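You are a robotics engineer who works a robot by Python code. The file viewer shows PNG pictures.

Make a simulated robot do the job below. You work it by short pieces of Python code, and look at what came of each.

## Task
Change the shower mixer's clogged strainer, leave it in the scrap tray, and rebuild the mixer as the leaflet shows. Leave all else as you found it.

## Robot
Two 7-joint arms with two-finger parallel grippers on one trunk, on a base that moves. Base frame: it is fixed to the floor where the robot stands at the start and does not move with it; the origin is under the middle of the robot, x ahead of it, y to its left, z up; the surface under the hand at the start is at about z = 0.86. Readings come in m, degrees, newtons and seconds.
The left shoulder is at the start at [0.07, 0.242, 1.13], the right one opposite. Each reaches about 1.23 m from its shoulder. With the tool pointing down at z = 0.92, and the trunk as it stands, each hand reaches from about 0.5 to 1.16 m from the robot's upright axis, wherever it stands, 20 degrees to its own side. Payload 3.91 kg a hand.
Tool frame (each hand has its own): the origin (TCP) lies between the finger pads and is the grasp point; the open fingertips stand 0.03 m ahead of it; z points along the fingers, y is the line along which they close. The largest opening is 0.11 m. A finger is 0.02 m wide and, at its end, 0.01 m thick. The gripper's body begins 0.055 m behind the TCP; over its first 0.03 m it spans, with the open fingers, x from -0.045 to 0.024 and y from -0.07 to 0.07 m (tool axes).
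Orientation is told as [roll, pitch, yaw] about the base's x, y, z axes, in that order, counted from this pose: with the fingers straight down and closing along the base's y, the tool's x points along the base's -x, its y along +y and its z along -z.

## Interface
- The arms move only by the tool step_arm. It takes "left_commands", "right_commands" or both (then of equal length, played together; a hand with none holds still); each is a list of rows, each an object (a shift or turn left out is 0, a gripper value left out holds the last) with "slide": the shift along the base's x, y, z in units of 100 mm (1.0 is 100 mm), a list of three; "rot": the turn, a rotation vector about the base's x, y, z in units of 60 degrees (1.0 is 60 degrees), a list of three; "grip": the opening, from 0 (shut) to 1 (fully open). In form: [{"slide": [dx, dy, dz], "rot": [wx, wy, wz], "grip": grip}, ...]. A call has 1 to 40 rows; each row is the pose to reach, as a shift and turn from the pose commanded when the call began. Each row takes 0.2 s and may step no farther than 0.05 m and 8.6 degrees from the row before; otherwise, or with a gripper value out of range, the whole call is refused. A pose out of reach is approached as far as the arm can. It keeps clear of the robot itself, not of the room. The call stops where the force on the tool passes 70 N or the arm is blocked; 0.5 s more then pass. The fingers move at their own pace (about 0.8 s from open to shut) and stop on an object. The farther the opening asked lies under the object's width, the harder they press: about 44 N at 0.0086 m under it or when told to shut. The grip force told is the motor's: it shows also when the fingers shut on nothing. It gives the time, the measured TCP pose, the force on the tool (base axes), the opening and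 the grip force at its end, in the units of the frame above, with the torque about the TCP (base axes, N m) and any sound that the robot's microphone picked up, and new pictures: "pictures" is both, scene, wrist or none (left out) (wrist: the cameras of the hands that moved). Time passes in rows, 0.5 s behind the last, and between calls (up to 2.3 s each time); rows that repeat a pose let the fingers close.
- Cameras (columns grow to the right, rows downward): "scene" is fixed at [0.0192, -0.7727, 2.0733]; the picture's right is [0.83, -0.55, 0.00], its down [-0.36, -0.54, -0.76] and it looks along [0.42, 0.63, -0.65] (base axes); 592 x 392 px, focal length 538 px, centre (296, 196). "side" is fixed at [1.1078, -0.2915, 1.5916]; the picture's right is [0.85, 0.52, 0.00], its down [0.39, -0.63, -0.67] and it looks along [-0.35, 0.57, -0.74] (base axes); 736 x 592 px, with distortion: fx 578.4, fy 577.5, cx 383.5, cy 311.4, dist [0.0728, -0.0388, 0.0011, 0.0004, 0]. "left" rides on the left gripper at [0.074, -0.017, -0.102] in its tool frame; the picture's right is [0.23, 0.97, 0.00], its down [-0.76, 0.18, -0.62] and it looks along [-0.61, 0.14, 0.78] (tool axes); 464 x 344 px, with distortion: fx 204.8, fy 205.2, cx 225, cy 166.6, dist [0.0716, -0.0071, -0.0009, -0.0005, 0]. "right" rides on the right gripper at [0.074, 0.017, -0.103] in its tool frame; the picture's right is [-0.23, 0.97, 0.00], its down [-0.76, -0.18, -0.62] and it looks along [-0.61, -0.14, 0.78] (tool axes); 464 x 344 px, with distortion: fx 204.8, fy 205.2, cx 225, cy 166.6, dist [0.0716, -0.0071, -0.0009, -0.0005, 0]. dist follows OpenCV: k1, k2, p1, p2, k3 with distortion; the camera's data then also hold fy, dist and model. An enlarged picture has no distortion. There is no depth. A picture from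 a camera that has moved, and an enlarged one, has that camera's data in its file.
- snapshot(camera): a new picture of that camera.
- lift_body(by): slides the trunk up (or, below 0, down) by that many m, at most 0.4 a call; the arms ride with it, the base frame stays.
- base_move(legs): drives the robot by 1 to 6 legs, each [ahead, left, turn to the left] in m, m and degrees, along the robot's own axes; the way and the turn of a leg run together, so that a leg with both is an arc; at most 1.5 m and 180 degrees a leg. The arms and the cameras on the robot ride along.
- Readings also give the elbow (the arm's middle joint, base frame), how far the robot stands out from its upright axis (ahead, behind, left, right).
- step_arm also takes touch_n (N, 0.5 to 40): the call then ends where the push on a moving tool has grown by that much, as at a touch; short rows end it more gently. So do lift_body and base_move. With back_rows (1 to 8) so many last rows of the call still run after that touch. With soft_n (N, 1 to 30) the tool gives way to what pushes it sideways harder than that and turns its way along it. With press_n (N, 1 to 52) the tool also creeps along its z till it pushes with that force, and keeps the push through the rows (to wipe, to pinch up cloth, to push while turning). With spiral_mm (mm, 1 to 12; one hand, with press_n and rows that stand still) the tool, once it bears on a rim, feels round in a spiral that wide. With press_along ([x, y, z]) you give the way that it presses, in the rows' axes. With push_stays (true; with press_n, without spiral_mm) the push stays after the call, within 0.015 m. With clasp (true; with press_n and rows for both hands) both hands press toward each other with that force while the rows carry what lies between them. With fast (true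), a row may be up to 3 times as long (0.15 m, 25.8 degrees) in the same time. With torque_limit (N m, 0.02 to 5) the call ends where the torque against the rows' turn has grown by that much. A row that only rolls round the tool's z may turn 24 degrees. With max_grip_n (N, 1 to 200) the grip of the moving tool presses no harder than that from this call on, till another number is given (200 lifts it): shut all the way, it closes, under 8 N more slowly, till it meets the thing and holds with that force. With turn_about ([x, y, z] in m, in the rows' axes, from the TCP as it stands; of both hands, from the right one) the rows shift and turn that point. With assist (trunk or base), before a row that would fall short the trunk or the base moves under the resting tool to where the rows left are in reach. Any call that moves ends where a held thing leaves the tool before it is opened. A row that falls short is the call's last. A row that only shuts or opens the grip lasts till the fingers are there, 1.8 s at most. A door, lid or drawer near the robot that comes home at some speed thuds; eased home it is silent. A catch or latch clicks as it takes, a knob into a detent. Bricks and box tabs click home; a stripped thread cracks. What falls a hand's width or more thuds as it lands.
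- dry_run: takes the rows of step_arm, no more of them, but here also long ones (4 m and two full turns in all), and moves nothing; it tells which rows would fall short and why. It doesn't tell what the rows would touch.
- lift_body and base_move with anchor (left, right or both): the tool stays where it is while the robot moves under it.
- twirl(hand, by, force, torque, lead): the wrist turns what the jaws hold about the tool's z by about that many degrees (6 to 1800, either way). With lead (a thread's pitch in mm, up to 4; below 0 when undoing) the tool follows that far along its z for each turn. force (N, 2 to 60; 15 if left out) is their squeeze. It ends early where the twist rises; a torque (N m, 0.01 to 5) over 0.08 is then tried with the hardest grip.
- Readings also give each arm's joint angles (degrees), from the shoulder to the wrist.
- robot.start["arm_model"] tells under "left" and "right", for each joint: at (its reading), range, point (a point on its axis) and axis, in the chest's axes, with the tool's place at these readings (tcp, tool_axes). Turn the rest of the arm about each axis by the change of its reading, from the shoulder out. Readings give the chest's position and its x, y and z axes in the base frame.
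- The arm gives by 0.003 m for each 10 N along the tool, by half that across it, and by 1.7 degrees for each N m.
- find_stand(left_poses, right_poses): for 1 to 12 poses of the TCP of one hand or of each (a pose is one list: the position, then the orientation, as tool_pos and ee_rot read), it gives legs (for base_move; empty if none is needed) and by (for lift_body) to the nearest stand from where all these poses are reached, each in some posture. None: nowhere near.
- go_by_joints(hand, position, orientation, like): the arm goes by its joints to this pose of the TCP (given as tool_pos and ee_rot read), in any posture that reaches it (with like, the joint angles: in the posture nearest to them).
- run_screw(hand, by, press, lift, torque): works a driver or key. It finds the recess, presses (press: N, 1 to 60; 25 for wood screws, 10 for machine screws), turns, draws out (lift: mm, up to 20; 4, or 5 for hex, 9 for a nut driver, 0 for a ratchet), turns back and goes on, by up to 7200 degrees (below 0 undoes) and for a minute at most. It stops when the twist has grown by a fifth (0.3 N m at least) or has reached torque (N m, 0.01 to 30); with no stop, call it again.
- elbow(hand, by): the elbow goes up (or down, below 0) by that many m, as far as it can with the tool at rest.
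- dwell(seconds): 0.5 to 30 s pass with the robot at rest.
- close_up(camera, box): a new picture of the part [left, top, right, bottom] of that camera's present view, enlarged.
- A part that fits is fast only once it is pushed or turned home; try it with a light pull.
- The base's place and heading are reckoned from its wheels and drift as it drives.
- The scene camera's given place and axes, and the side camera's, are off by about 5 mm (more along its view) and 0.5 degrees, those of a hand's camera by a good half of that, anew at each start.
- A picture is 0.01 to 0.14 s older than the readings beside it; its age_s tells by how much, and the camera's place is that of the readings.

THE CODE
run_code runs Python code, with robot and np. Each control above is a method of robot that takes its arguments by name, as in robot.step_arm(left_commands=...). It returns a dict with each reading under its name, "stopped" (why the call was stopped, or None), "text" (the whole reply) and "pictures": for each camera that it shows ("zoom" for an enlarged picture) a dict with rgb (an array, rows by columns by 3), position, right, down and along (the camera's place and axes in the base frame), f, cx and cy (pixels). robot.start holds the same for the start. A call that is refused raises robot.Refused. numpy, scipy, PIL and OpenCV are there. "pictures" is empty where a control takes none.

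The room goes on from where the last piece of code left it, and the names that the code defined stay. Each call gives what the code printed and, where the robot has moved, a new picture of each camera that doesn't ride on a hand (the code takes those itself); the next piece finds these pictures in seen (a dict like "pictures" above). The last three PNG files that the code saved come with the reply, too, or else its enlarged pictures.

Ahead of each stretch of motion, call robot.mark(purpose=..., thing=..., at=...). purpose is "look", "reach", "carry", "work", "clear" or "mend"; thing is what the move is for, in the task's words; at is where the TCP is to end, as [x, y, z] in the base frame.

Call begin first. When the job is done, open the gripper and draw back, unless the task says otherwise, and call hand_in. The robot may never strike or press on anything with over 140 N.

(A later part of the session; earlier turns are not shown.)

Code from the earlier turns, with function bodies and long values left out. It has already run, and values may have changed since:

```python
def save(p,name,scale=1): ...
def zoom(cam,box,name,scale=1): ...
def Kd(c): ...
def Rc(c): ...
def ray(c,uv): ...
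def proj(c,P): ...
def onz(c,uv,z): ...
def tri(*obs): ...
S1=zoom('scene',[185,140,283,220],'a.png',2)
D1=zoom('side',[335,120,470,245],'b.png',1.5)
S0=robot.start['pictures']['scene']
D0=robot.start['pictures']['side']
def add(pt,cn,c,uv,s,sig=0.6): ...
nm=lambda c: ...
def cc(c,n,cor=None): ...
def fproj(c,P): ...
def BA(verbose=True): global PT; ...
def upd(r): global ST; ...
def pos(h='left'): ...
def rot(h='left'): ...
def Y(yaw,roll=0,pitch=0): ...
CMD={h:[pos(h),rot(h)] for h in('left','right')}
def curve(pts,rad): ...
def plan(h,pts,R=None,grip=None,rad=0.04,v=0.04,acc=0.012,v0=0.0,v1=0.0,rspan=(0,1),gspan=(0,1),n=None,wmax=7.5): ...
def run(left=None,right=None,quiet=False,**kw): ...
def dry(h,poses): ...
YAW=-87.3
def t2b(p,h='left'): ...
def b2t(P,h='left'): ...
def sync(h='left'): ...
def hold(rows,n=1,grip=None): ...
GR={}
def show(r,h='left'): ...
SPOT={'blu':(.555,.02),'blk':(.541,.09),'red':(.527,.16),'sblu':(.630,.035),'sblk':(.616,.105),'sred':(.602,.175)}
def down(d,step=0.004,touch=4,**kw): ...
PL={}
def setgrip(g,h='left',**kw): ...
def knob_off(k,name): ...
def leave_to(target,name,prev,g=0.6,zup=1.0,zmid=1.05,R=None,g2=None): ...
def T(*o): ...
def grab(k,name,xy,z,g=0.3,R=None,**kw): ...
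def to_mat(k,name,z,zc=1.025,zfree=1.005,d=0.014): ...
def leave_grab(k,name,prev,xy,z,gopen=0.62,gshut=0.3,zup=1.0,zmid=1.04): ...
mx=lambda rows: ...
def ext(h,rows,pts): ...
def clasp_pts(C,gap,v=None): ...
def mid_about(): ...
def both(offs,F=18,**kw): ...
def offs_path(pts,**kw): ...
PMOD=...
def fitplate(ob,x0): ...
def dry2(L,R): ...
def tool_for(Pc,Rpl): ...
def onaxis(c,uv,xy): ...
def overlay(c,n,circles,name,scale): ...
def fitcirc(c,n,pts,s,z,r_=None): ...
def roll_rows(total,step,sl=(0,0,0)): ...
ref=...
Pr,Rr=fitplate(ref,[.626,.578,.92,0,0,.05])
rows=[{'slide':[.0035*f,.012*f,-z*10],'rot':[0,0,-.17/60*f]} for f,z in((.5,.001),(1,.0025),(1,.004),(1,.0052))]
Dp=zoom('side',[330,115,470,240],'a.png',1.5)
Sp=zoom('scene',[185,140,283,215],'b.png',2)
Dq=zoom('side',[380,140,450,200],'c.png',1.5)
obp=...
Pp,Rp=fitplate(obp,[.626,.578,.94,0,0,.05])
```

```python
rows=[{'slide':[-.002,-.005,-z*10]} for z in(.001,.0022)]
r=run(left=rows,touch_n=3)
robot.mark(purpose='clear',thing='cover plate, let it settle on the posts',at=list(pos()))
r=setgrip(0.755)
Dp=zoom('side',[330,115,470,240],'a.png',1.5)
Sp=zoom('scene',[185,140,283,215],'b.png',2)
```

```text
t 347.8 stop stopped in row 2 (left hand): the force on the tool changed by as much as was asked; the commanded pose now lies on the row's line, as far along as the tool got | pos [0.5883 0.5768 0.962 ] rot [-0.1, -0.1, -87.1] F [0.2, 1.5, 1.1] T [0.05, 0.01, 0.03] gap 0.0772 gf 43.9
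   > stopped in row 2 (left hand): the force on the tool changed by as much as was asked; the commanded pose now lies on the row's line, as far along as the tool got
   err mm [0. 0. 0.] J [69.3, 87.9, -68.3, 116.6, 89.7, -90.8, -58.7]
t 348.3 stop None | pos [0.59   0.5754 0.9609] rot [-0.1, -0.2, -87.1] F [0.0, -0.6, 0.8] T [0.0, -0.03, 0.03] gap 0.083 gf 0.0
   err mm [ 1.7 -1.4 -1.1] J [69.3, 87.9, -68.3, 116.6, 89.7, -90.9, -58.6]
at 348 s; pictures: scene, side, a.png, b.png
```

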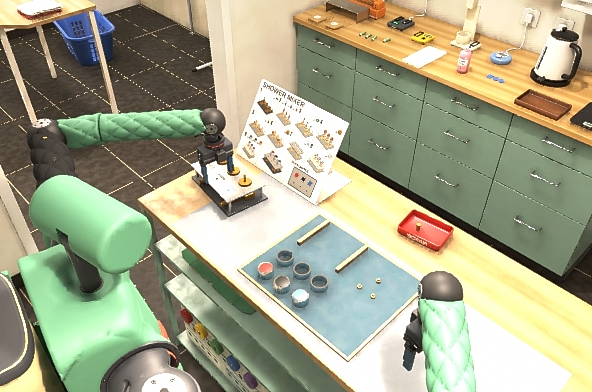

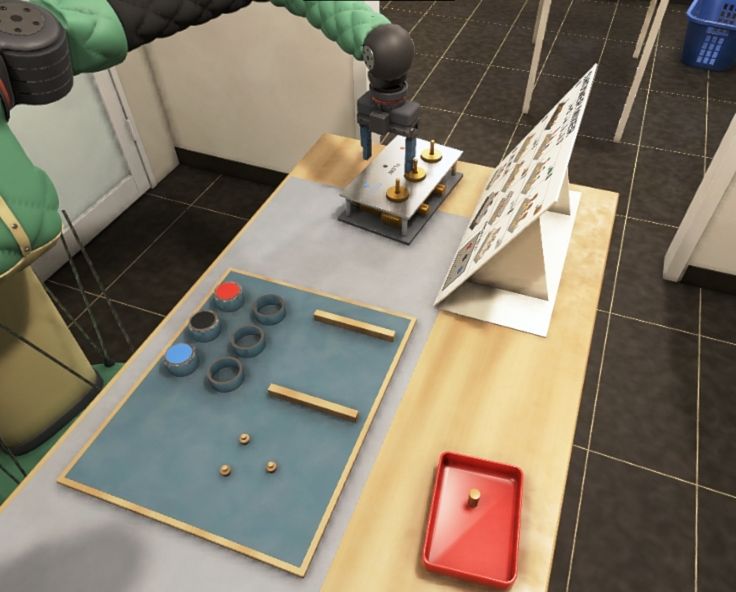

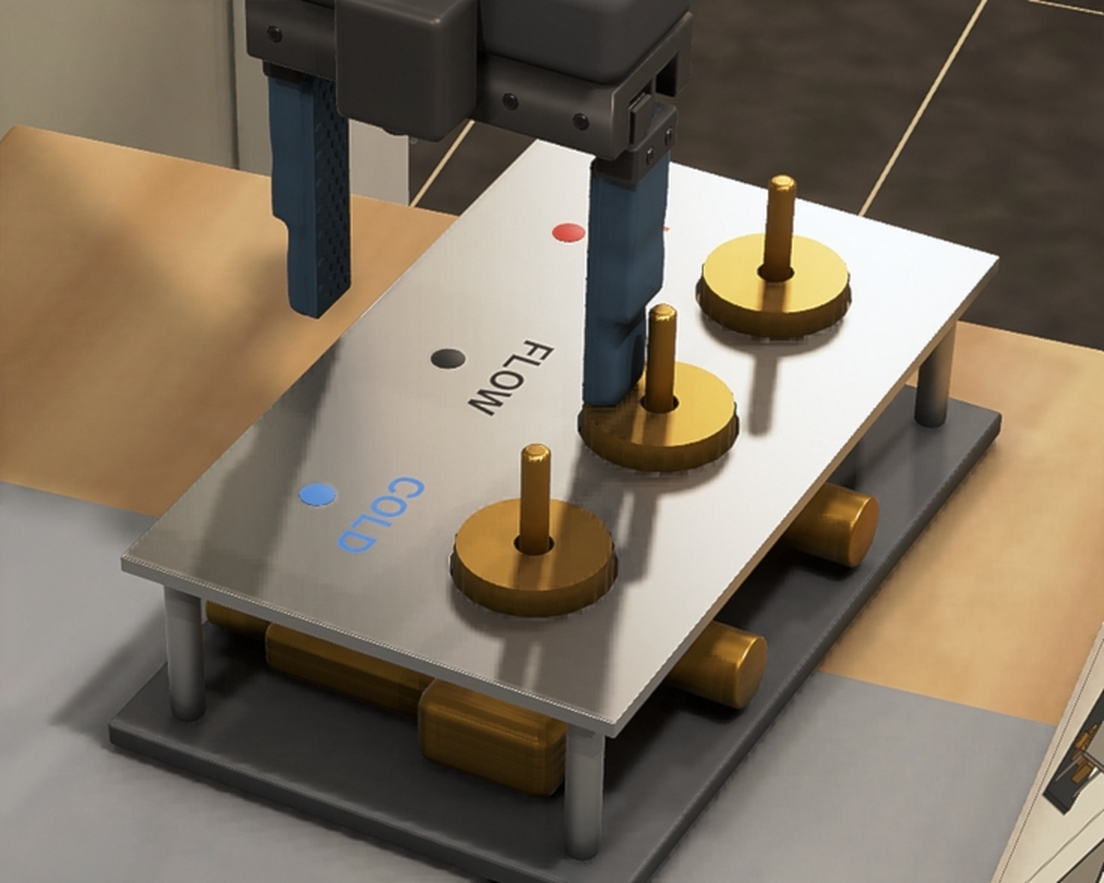

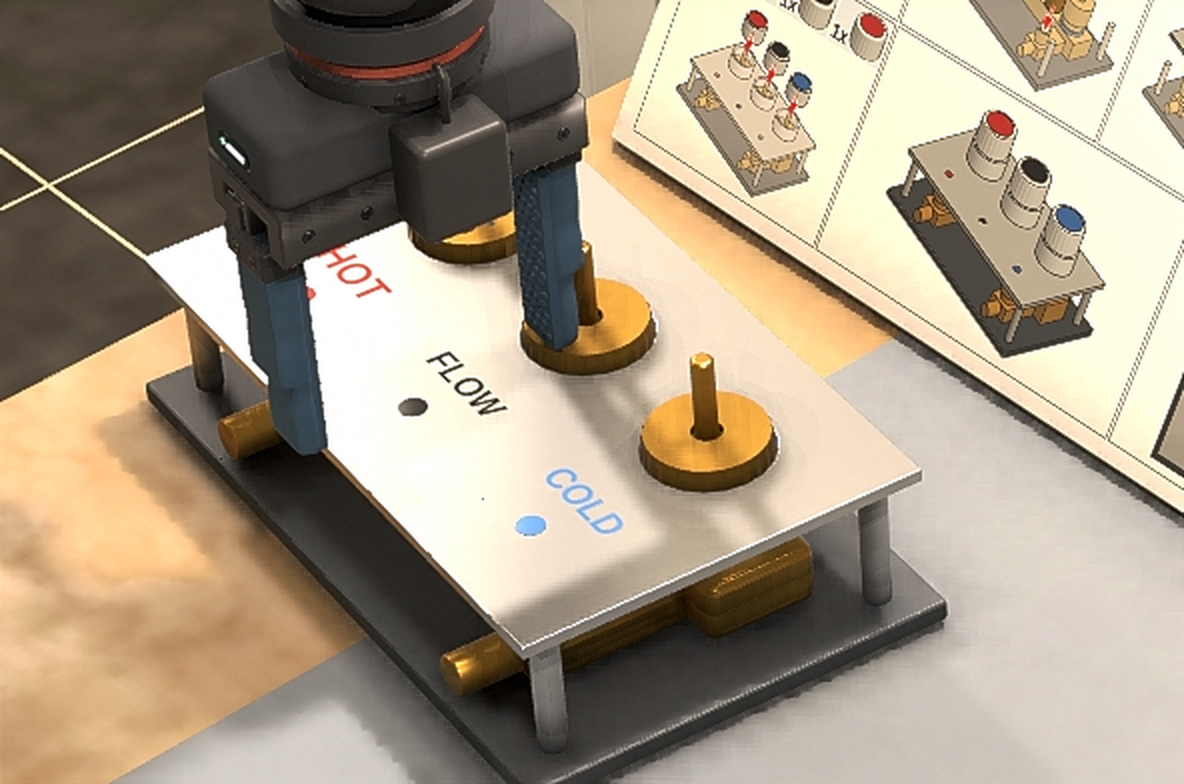

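```python
CMD['left'][0]=np.array([.5892,.5764,.9612])
ST_={'blu':np.array([.6544,.5047]),'blk':np.array([.6509,.5796]),'red':np.array([.6473,.6548])}
def fetch(k,name,z,gopen=0.62,zup=1.035,zfree=1.0):
    p=CMD['left'][0];x,y=PL[k]['p'][:2]
    x,y=(np.array([x,y])+SPOT[k])/2
    robot.mark(purpose='reach',thing=name,at=[x,y,z])
    rows=plan('left',[[p[0],p[1],zup],[x,y,.99],[x,y,z]],Y(YAW),grip=gopen,gspan=(.25,.6),v=.045,acc=.01,rad=[zup-zfree,.05])
    r=run(left=hold(hold(rows,1),1,grip=0.3))
    GR[k+'2']=dict(p=pos(),R=rot(),c=CMD['left'][0].copy(),gap=r['left_finger_gap'])
    return r
def bring(k,name,xy,z,zend,zc=1.035,zfree=1.005):
    p=CMD['left'][0];x,y=xy
    robot.mark(purpose='carry',thing=name,at=[x,y,zend])
    return run(left=plan('left',[[p[0],p[1],.99],[x,y,zc],[x,y,z]],Y(YAW),v=.045,acc=.008,rad=[.05,zc-zfree]))
def views(xy,z,circles,h=20):
    global Dv,Sv,Lv
    u,v=fproj(cc(D0,'side'),np.r_[xy,z]);Dv=zoom('side',[int(u-28),int(v-24),int(u+28),int(v+21)],'a.png',1.5)
    u,v=fproj(cc(S0,'scene'),np.r_[xy,z]);Sv=zoom('scene',[int(u-17),int(v-12),int(u+17),int(v+11)],'b.png',2)
    Lv=zoom('left',[160,50,300,170],'c.png',2.5)
    overlay(Dv,'side',circles,'a.png',1.5);overlay(Sv,'scene',circles,'b.png',2);overlay(Lv,'left',circles,'c.png',2.5)
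r=fetch('sred','HOT sleeve',.901)
assert abs(r['left_finger_gap']-.0503)<.002
r=bring('sred','HOT sleeve, onto its nut',ST_['red'],.9705,.958)
zb=pos()[2]-.0345
views(ST_['red'],.94,[([*ST_['red'],zb+.022],.0255,'red'),([*ST_['red'],zb+.022],.0213,'red'),([*ST_['red'],zb],.0255,'cyan'),([*ST_['red'],.9601],.003,'lime')])
```

```text
t 353.3 stop None | pos [0.6007 0.175  0.9014] rot [0.3, -0.2, -87.4] F [0.1, 0.1, -0.5] T [0.01, 0.0, 0.01] gap 0.0503 gf 43.8
   err mm [-1.   -0.05  0.4 ] J [69.0, 51.2, -73.4, 127.4, 78.9, -97.5, -13.8]
t 358.2 stop None | pos [0.6483 0.6538 0.9706] rot [0.3, -0.3, -87.4] F [-0.7, -0.5, 0.5] T [-0.01, -0.01, -0.04] gap 0.0503 gf 43.9
   err mm [ 1.  -1.   0.1] J [69.5, 84.6, -66.8, 103.7, 88.7, -92.4, -68.7]
at 358 s; pictures: scene, side, a.png, b.png, c.png
```

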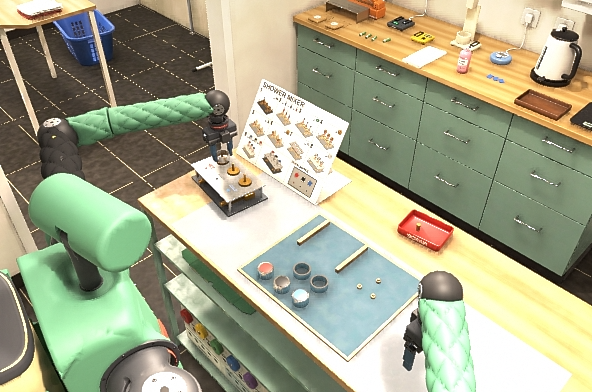

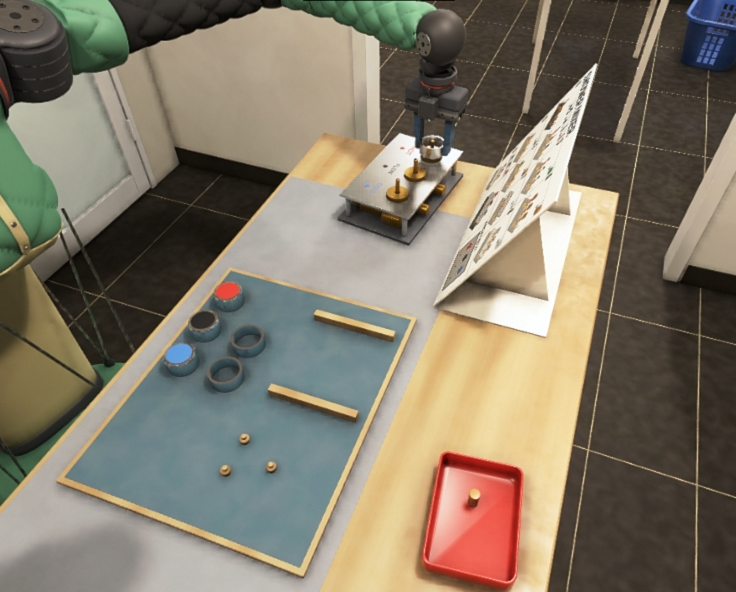

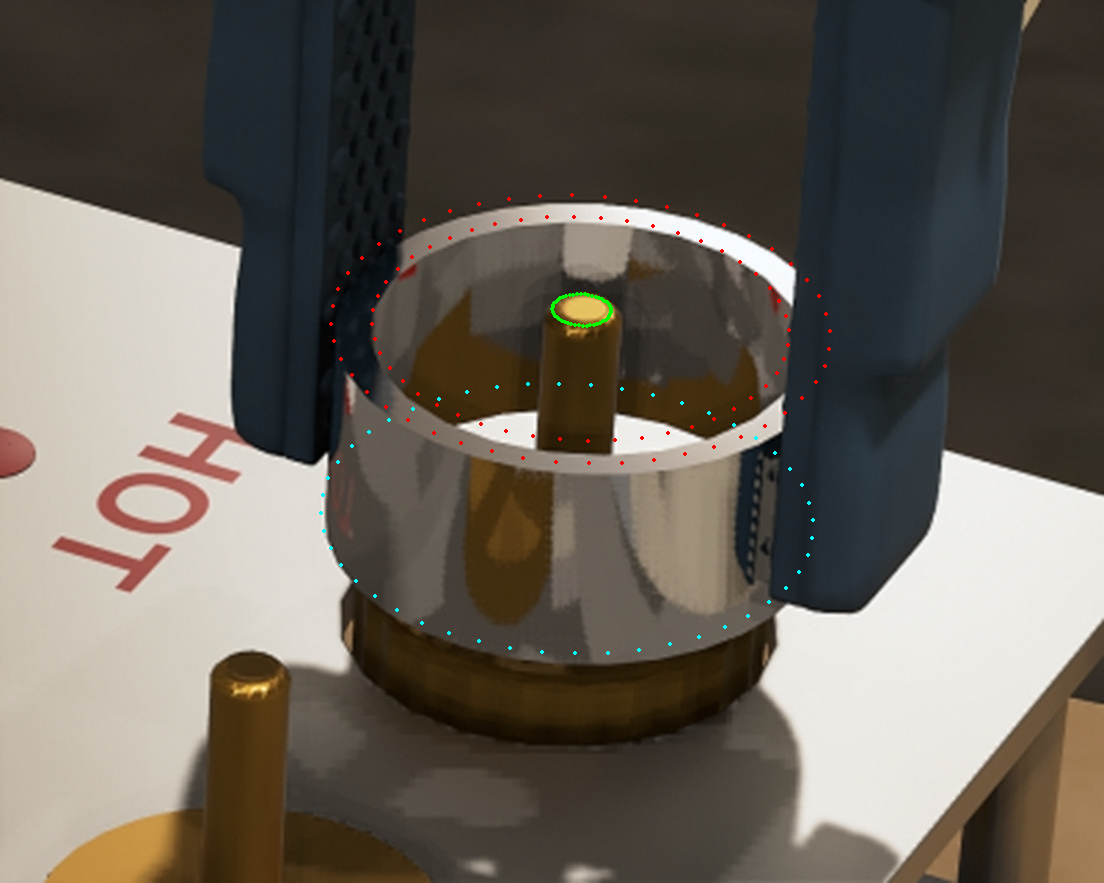

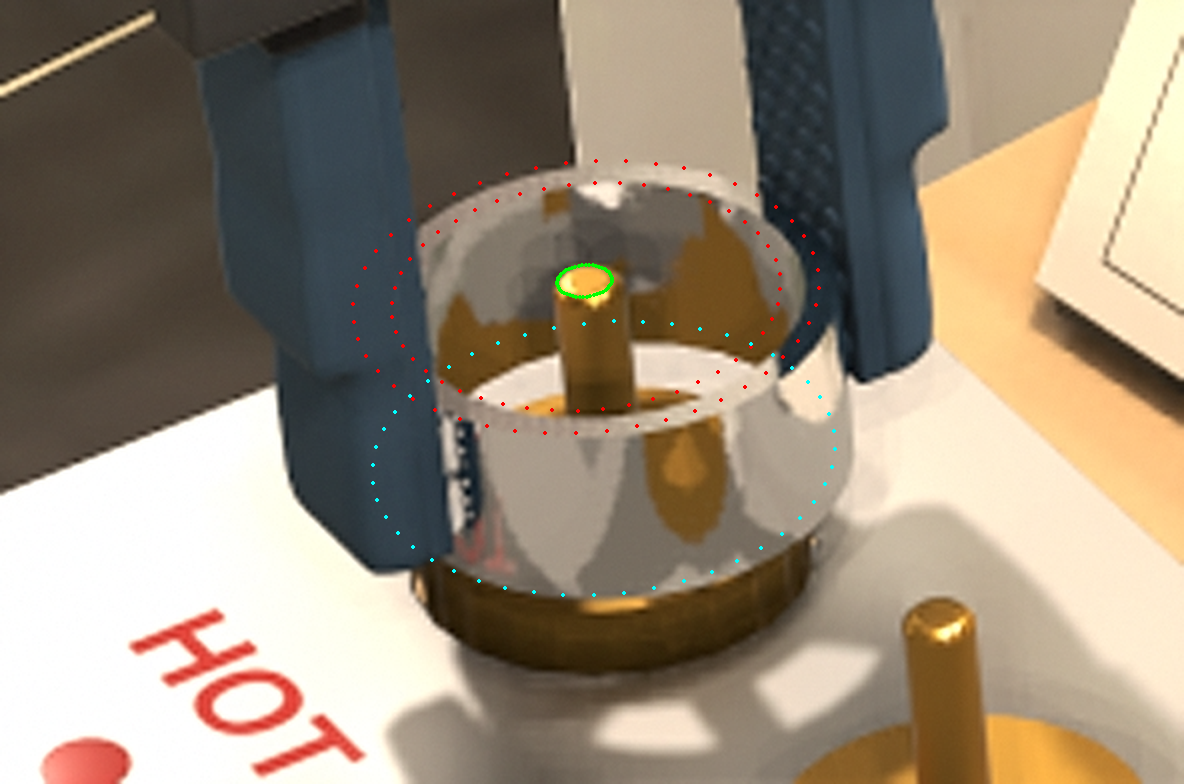

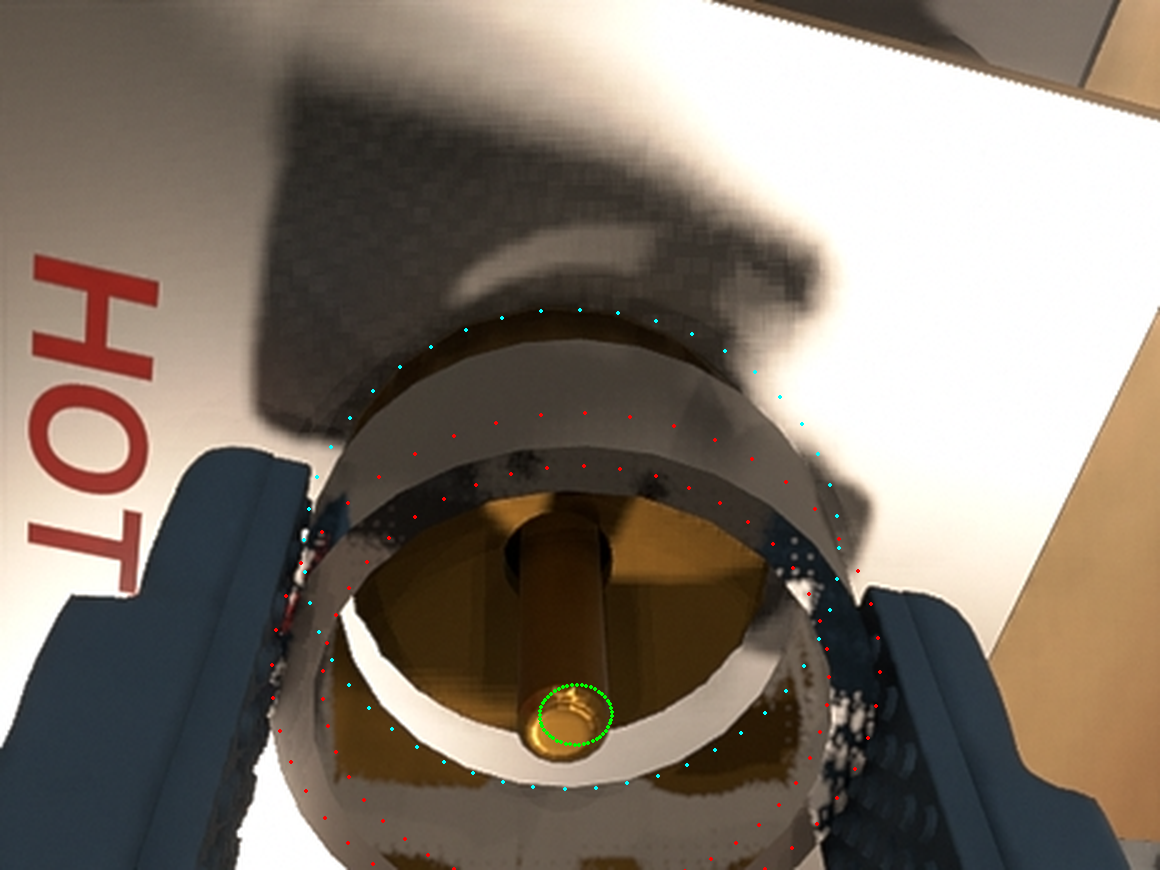

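```python
def solve(xy,z,ds,dc):
    P=np.r_[xy,z];J=[];b=[]
    for c,n,s,d in((Dv,'side',1.5,ds),(Sv,'scene',2,dc)):
        k=cc(c,n);u0=fproj(k,P)*s
        J+=list(np.array([(fproj(k,P+e*.001)*s-u0) for e in np.eye(3)]).T);b+=list(d)
    x=np.linalg.lstsq(np.array(J),np.array(b,float),rcond=None)[0];print('offset mm',x,'res',np.array(J)@x-b);return x/1000
def seat(d,zs,touch=4,**kw):
    rows=[{'slide':[d[0]*10,d[1]*10,-z*10]} for z in zs]
    return run(left=rows,touch_n=touch,**kw)
o=solve(ST_['red'],.958,(3,9),(21,1))
robot.mark(purpose='carry',thing='HOT sleeve, onto its nut',at=[*(pos()[:2]-o[:2]),.958])
r=seat(-o,[.001,.003,.005,.007,.009,.011,.013,.015,.017])
zb=pos()[2]-.0345
views(ST_['red'],.94,[([*ST_['red'],zb+.022],.0255,'red'),([*ST_['red'],zb+.022],.0213,'red'),([*ST_['red'],zb],.0255,'cyan'),([*ST_['red'],.9601],.003,'lime')])
```

```text
offset mm [ 1.4979 -2.2265  0.5954] res [ 0.0493 -0.11    0.0323  0.1307]
t 360.5 stop stopped in row 9 (left hand): the force on the tool changed by as much as was asked; the commanded pose now lies on the row's line, as far along as the tool got | pos [0.6473 0.6571 0.9586] rot [0.3, -0.3, -87.4] F [0.8, 0.1, 0.8] T [0.0, 0.01, 0.01] gap 0.0503 gf 45.1
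   > stopped in row 9 (left hand): the force on the tool changed by as much as was asked; the commanded pose now lies on the row's line, as far along as the tool got
   err mm [0. 0. 0.] J [68.5, 84.9, -67.1, 103.7, 88.3, -91.1, -68.9]
at 361 s; pictures: scene, side, a.png, b.png, c.png
```

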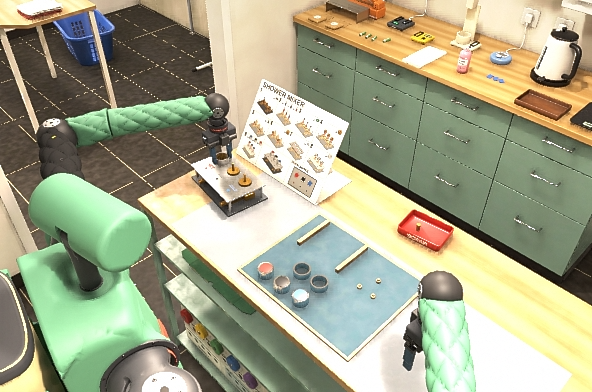

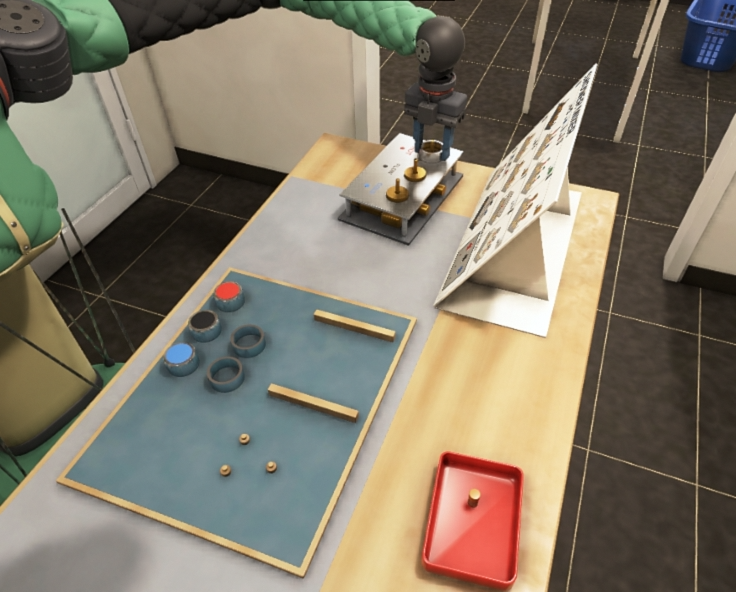

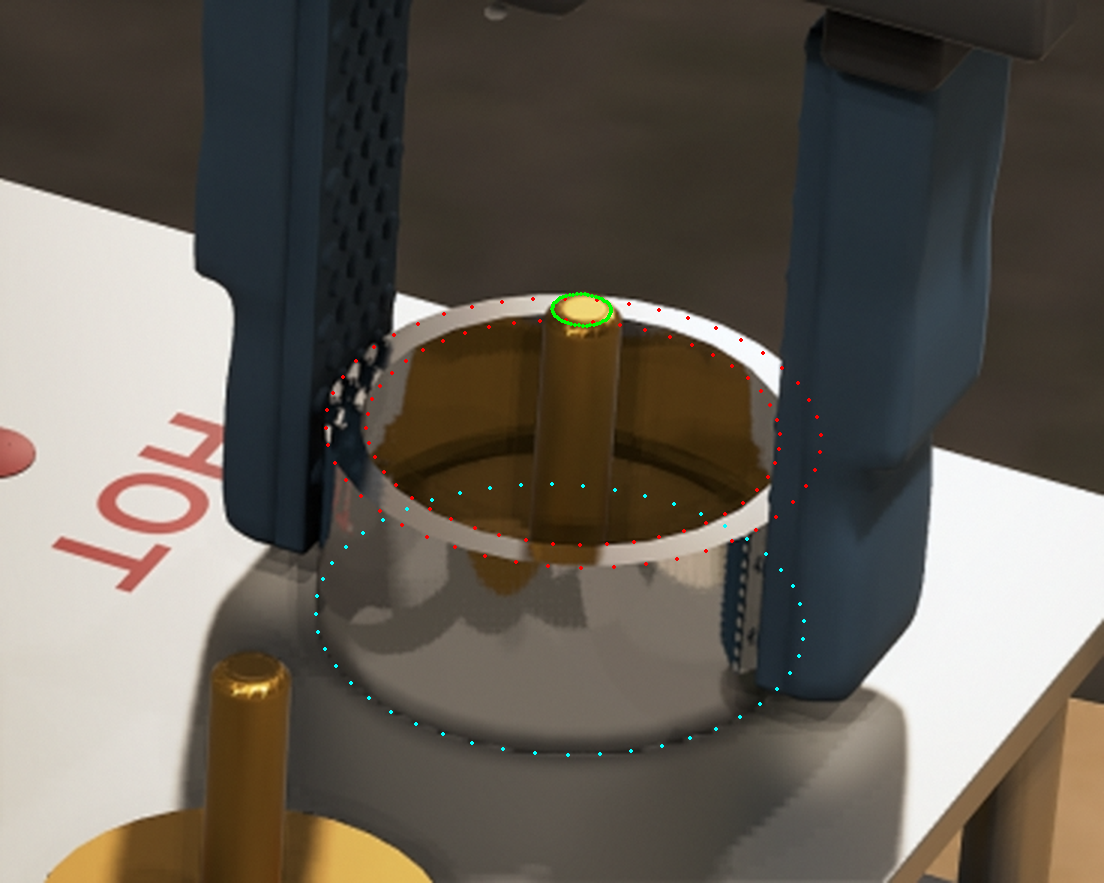

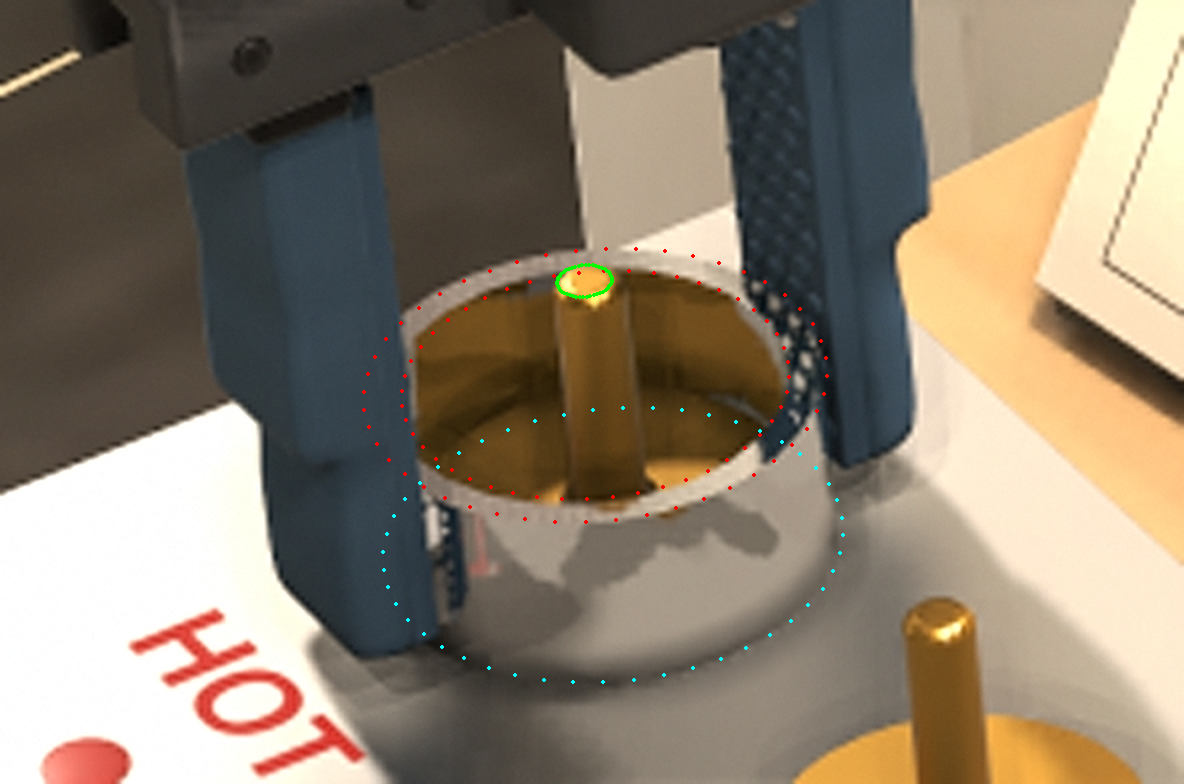

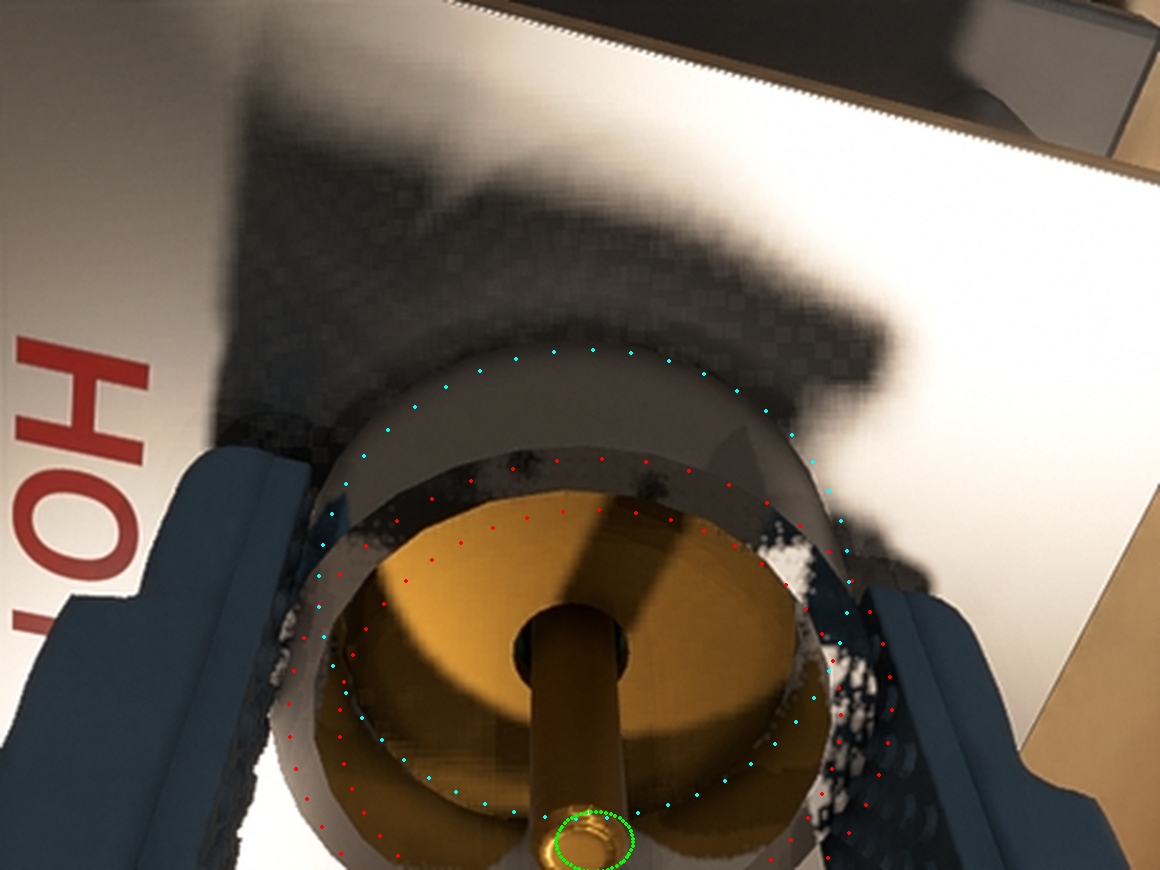

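```python
def release(name,g=0.62):
    robot.mark(purpose='clear',thing=name,at=list(pos()))
    p1=pos();r=setgrip(g,quiet=True);CMD['left']=[(p1+pos())/2,Y(YAW)]
def sl_views(k):
    zb=pos()[2]-.0343;c=ST_[k]
    views(c,.94,[([*c,zb+.022],.0255,'red'),([*c,zb+.022],.0213,'red'),([*c,zb],.0255,'cyan'),([*c,.9601],.003,'lime')])
release('HOT sleeve')
r=fetch('sblk','FLOW sleeve',.901)
assert abs(r['left_finger_gap']-.0503)<.002
r=bring('sblk','FLOW sleeve, onto its nut',ST_['blk']+[-.0005,.0005],.9705,.958)
sl_views('blk')
```

```text
t 366.6 stop None | pos [0.6156 0.1053 0.902 ] rot [0.2, -0.1, -87.6] F [0.1, -0.7, 3.4] T [0.0, 0.01, 0.03] gap 0.0504 gf 44.1
   err mm [-0.45  0.5   1.  ] J [72.9, 43.2, -77.7, 124.1, 79.3, -97.0, -8.8]
t 371.6 stop None | pos [0.6492 0.5802 0.9707] rot [0.2, -0.1, -87.6] F [-0.2, -0.2, -0.1] T [0.0, 0.0, -0.02] gap 0.0504 gf 44.0
   err mm [-1.2  0.1  0.2] J [70.8, 81.9, -67.5, 109.4, 88.4, -93.6, -60.6]
at 372 s; pictures: scene, side, a.png, b.png, c.png
```

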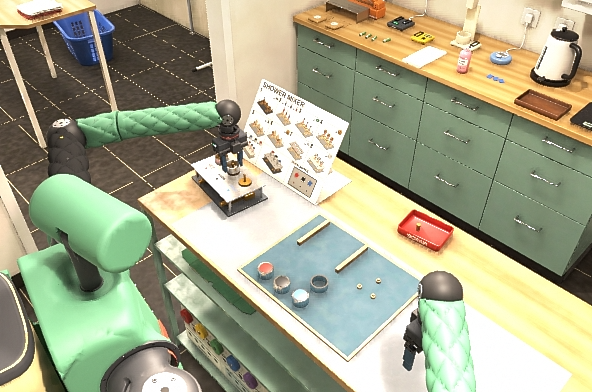

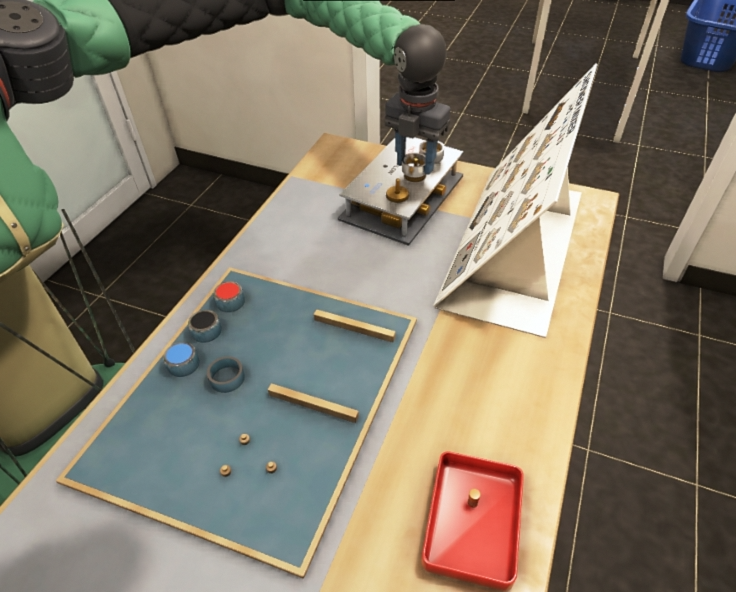

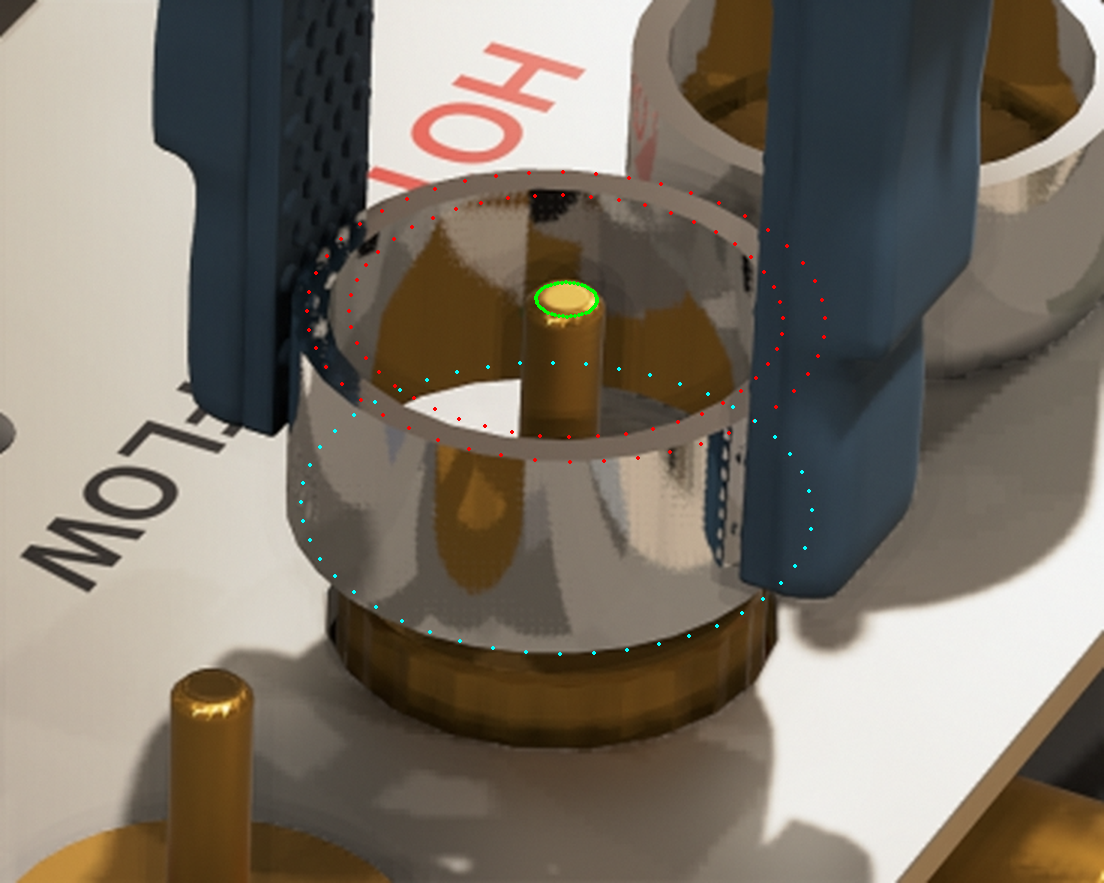

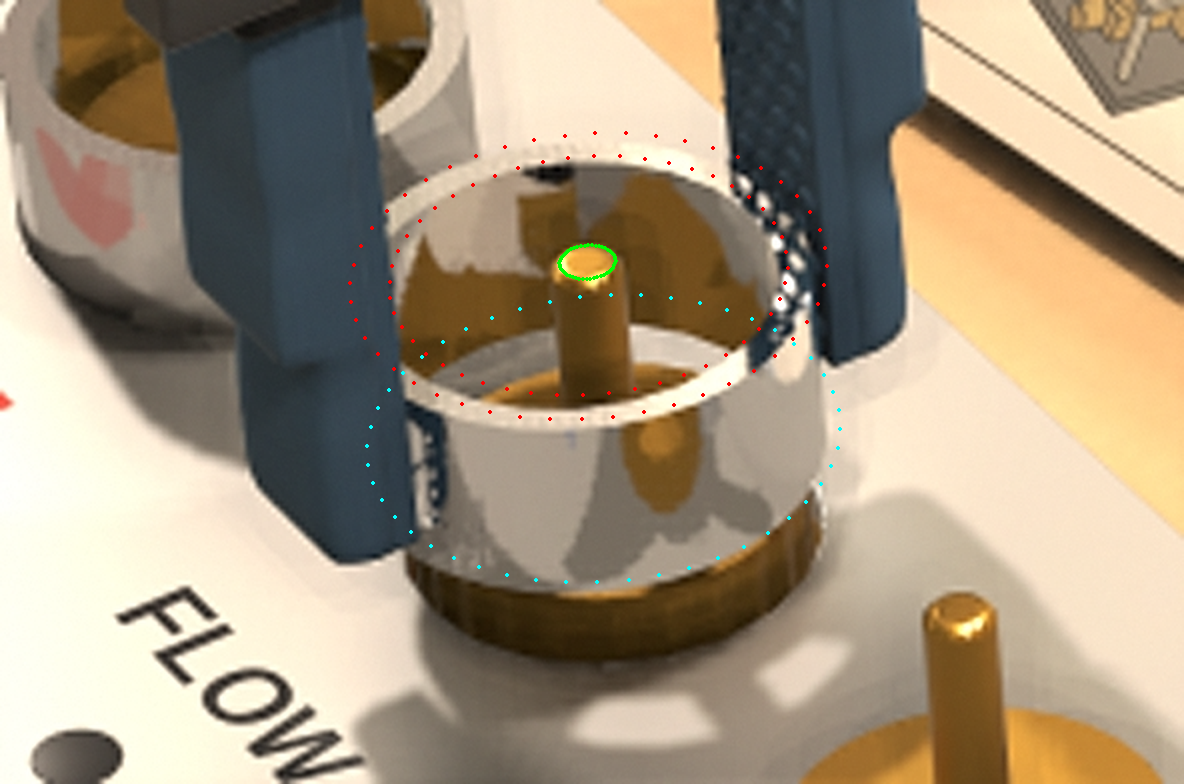

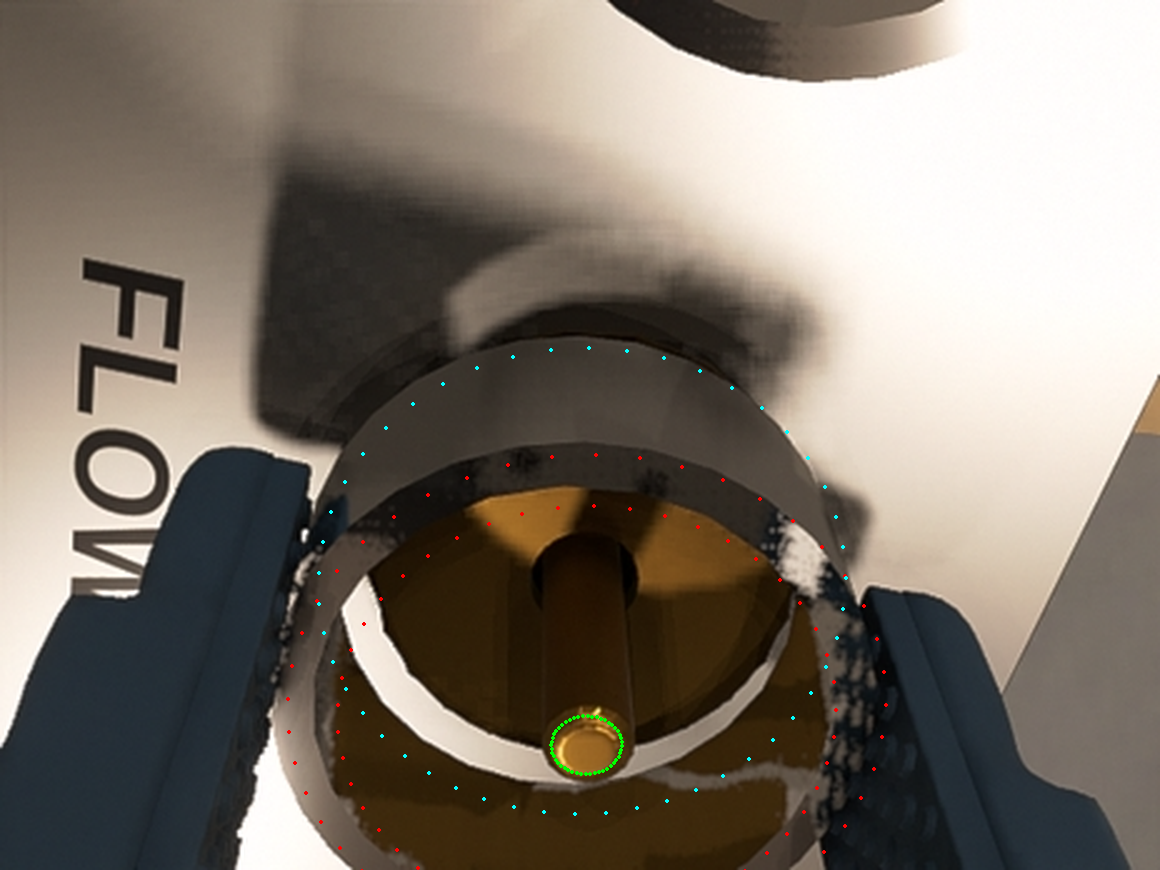

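```python
o=solve(ST_['blk'],.958,(-17,-2),(-11,9))
robot.mark(purpose='carry',thing='FLOW sleeve, onto its nut',at=[*(pos()[:2]-o[:2]),.958])
r=seat(-o,[.001,.003,.005,.007,.009,.011,.013,.015,.017])
if r['stopped'] and pos()[2]<.9605:
    release('FLOW sleeve')
    r=fetch('sblu','COLD sleeve',.901)
    assert abs(r['left_finger_gap']-.0503)<.002
    r=bring('sblu','COLD sleeve, onto its nut',ST_['blu'],.9705,.958)
    sl_views('blu')
else: sl_views('blk')
```

```text
offset mm [-1.6488 -0.5166 -0.1093] res [-0.2458  0.5598 -0.1861 -0.6614]
t 373.9 stop stopped in row 9 (left hand): the force on the tool changed by as much as was asked; the commanded pose now lies on the row's line, as far along as the tool got | pos [0.6515 0.5804 0.9584] rot [0.2, -0.1, -87.6] F [0.3, 0.4, -0.1] T [-0.02, -0.01, 0.0] gap 0.0504 gf 44.0
   > stopped in row 9 (left hand): the force on the tool changed by as much as was asked; the commanded pose now lies on the row's line, as far along as the tool got
   err mm [0. 0. 0.] J [69.8, 81.6, -67.8, 109.2, 87.8, -92.5, -60.7]
t 380.1 stop None | pos [0.6291 0.0354 0.9026] rot [0.1, 0.0, -87.6] F [0.1, 0.2, 1.5] T [0.01, 0.01, 0.01] gap 0.0502 gf 44.3
   err mm [-1.15  0.2   1.6 ] J [74.8, 35.2, -79.4, 119.5, 79.4, -97.3, -5.3]
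t 385.1 stop None | pos [0.6532 0.5057 0.9708] rot [0.1, -0.1, -87.6] F [-0.1, -0.3, -0.4] T [-0.03, 0.0, -0.02] gap 0.0502 gf 44.3
   err mm [-1.2  1.   0.3] J [71.9, 77.4, -68.7, 113.7, 87.6, -94.5, -52.2]
at 385 s; pictures: scene, side, a.png, b.png, c.png
```

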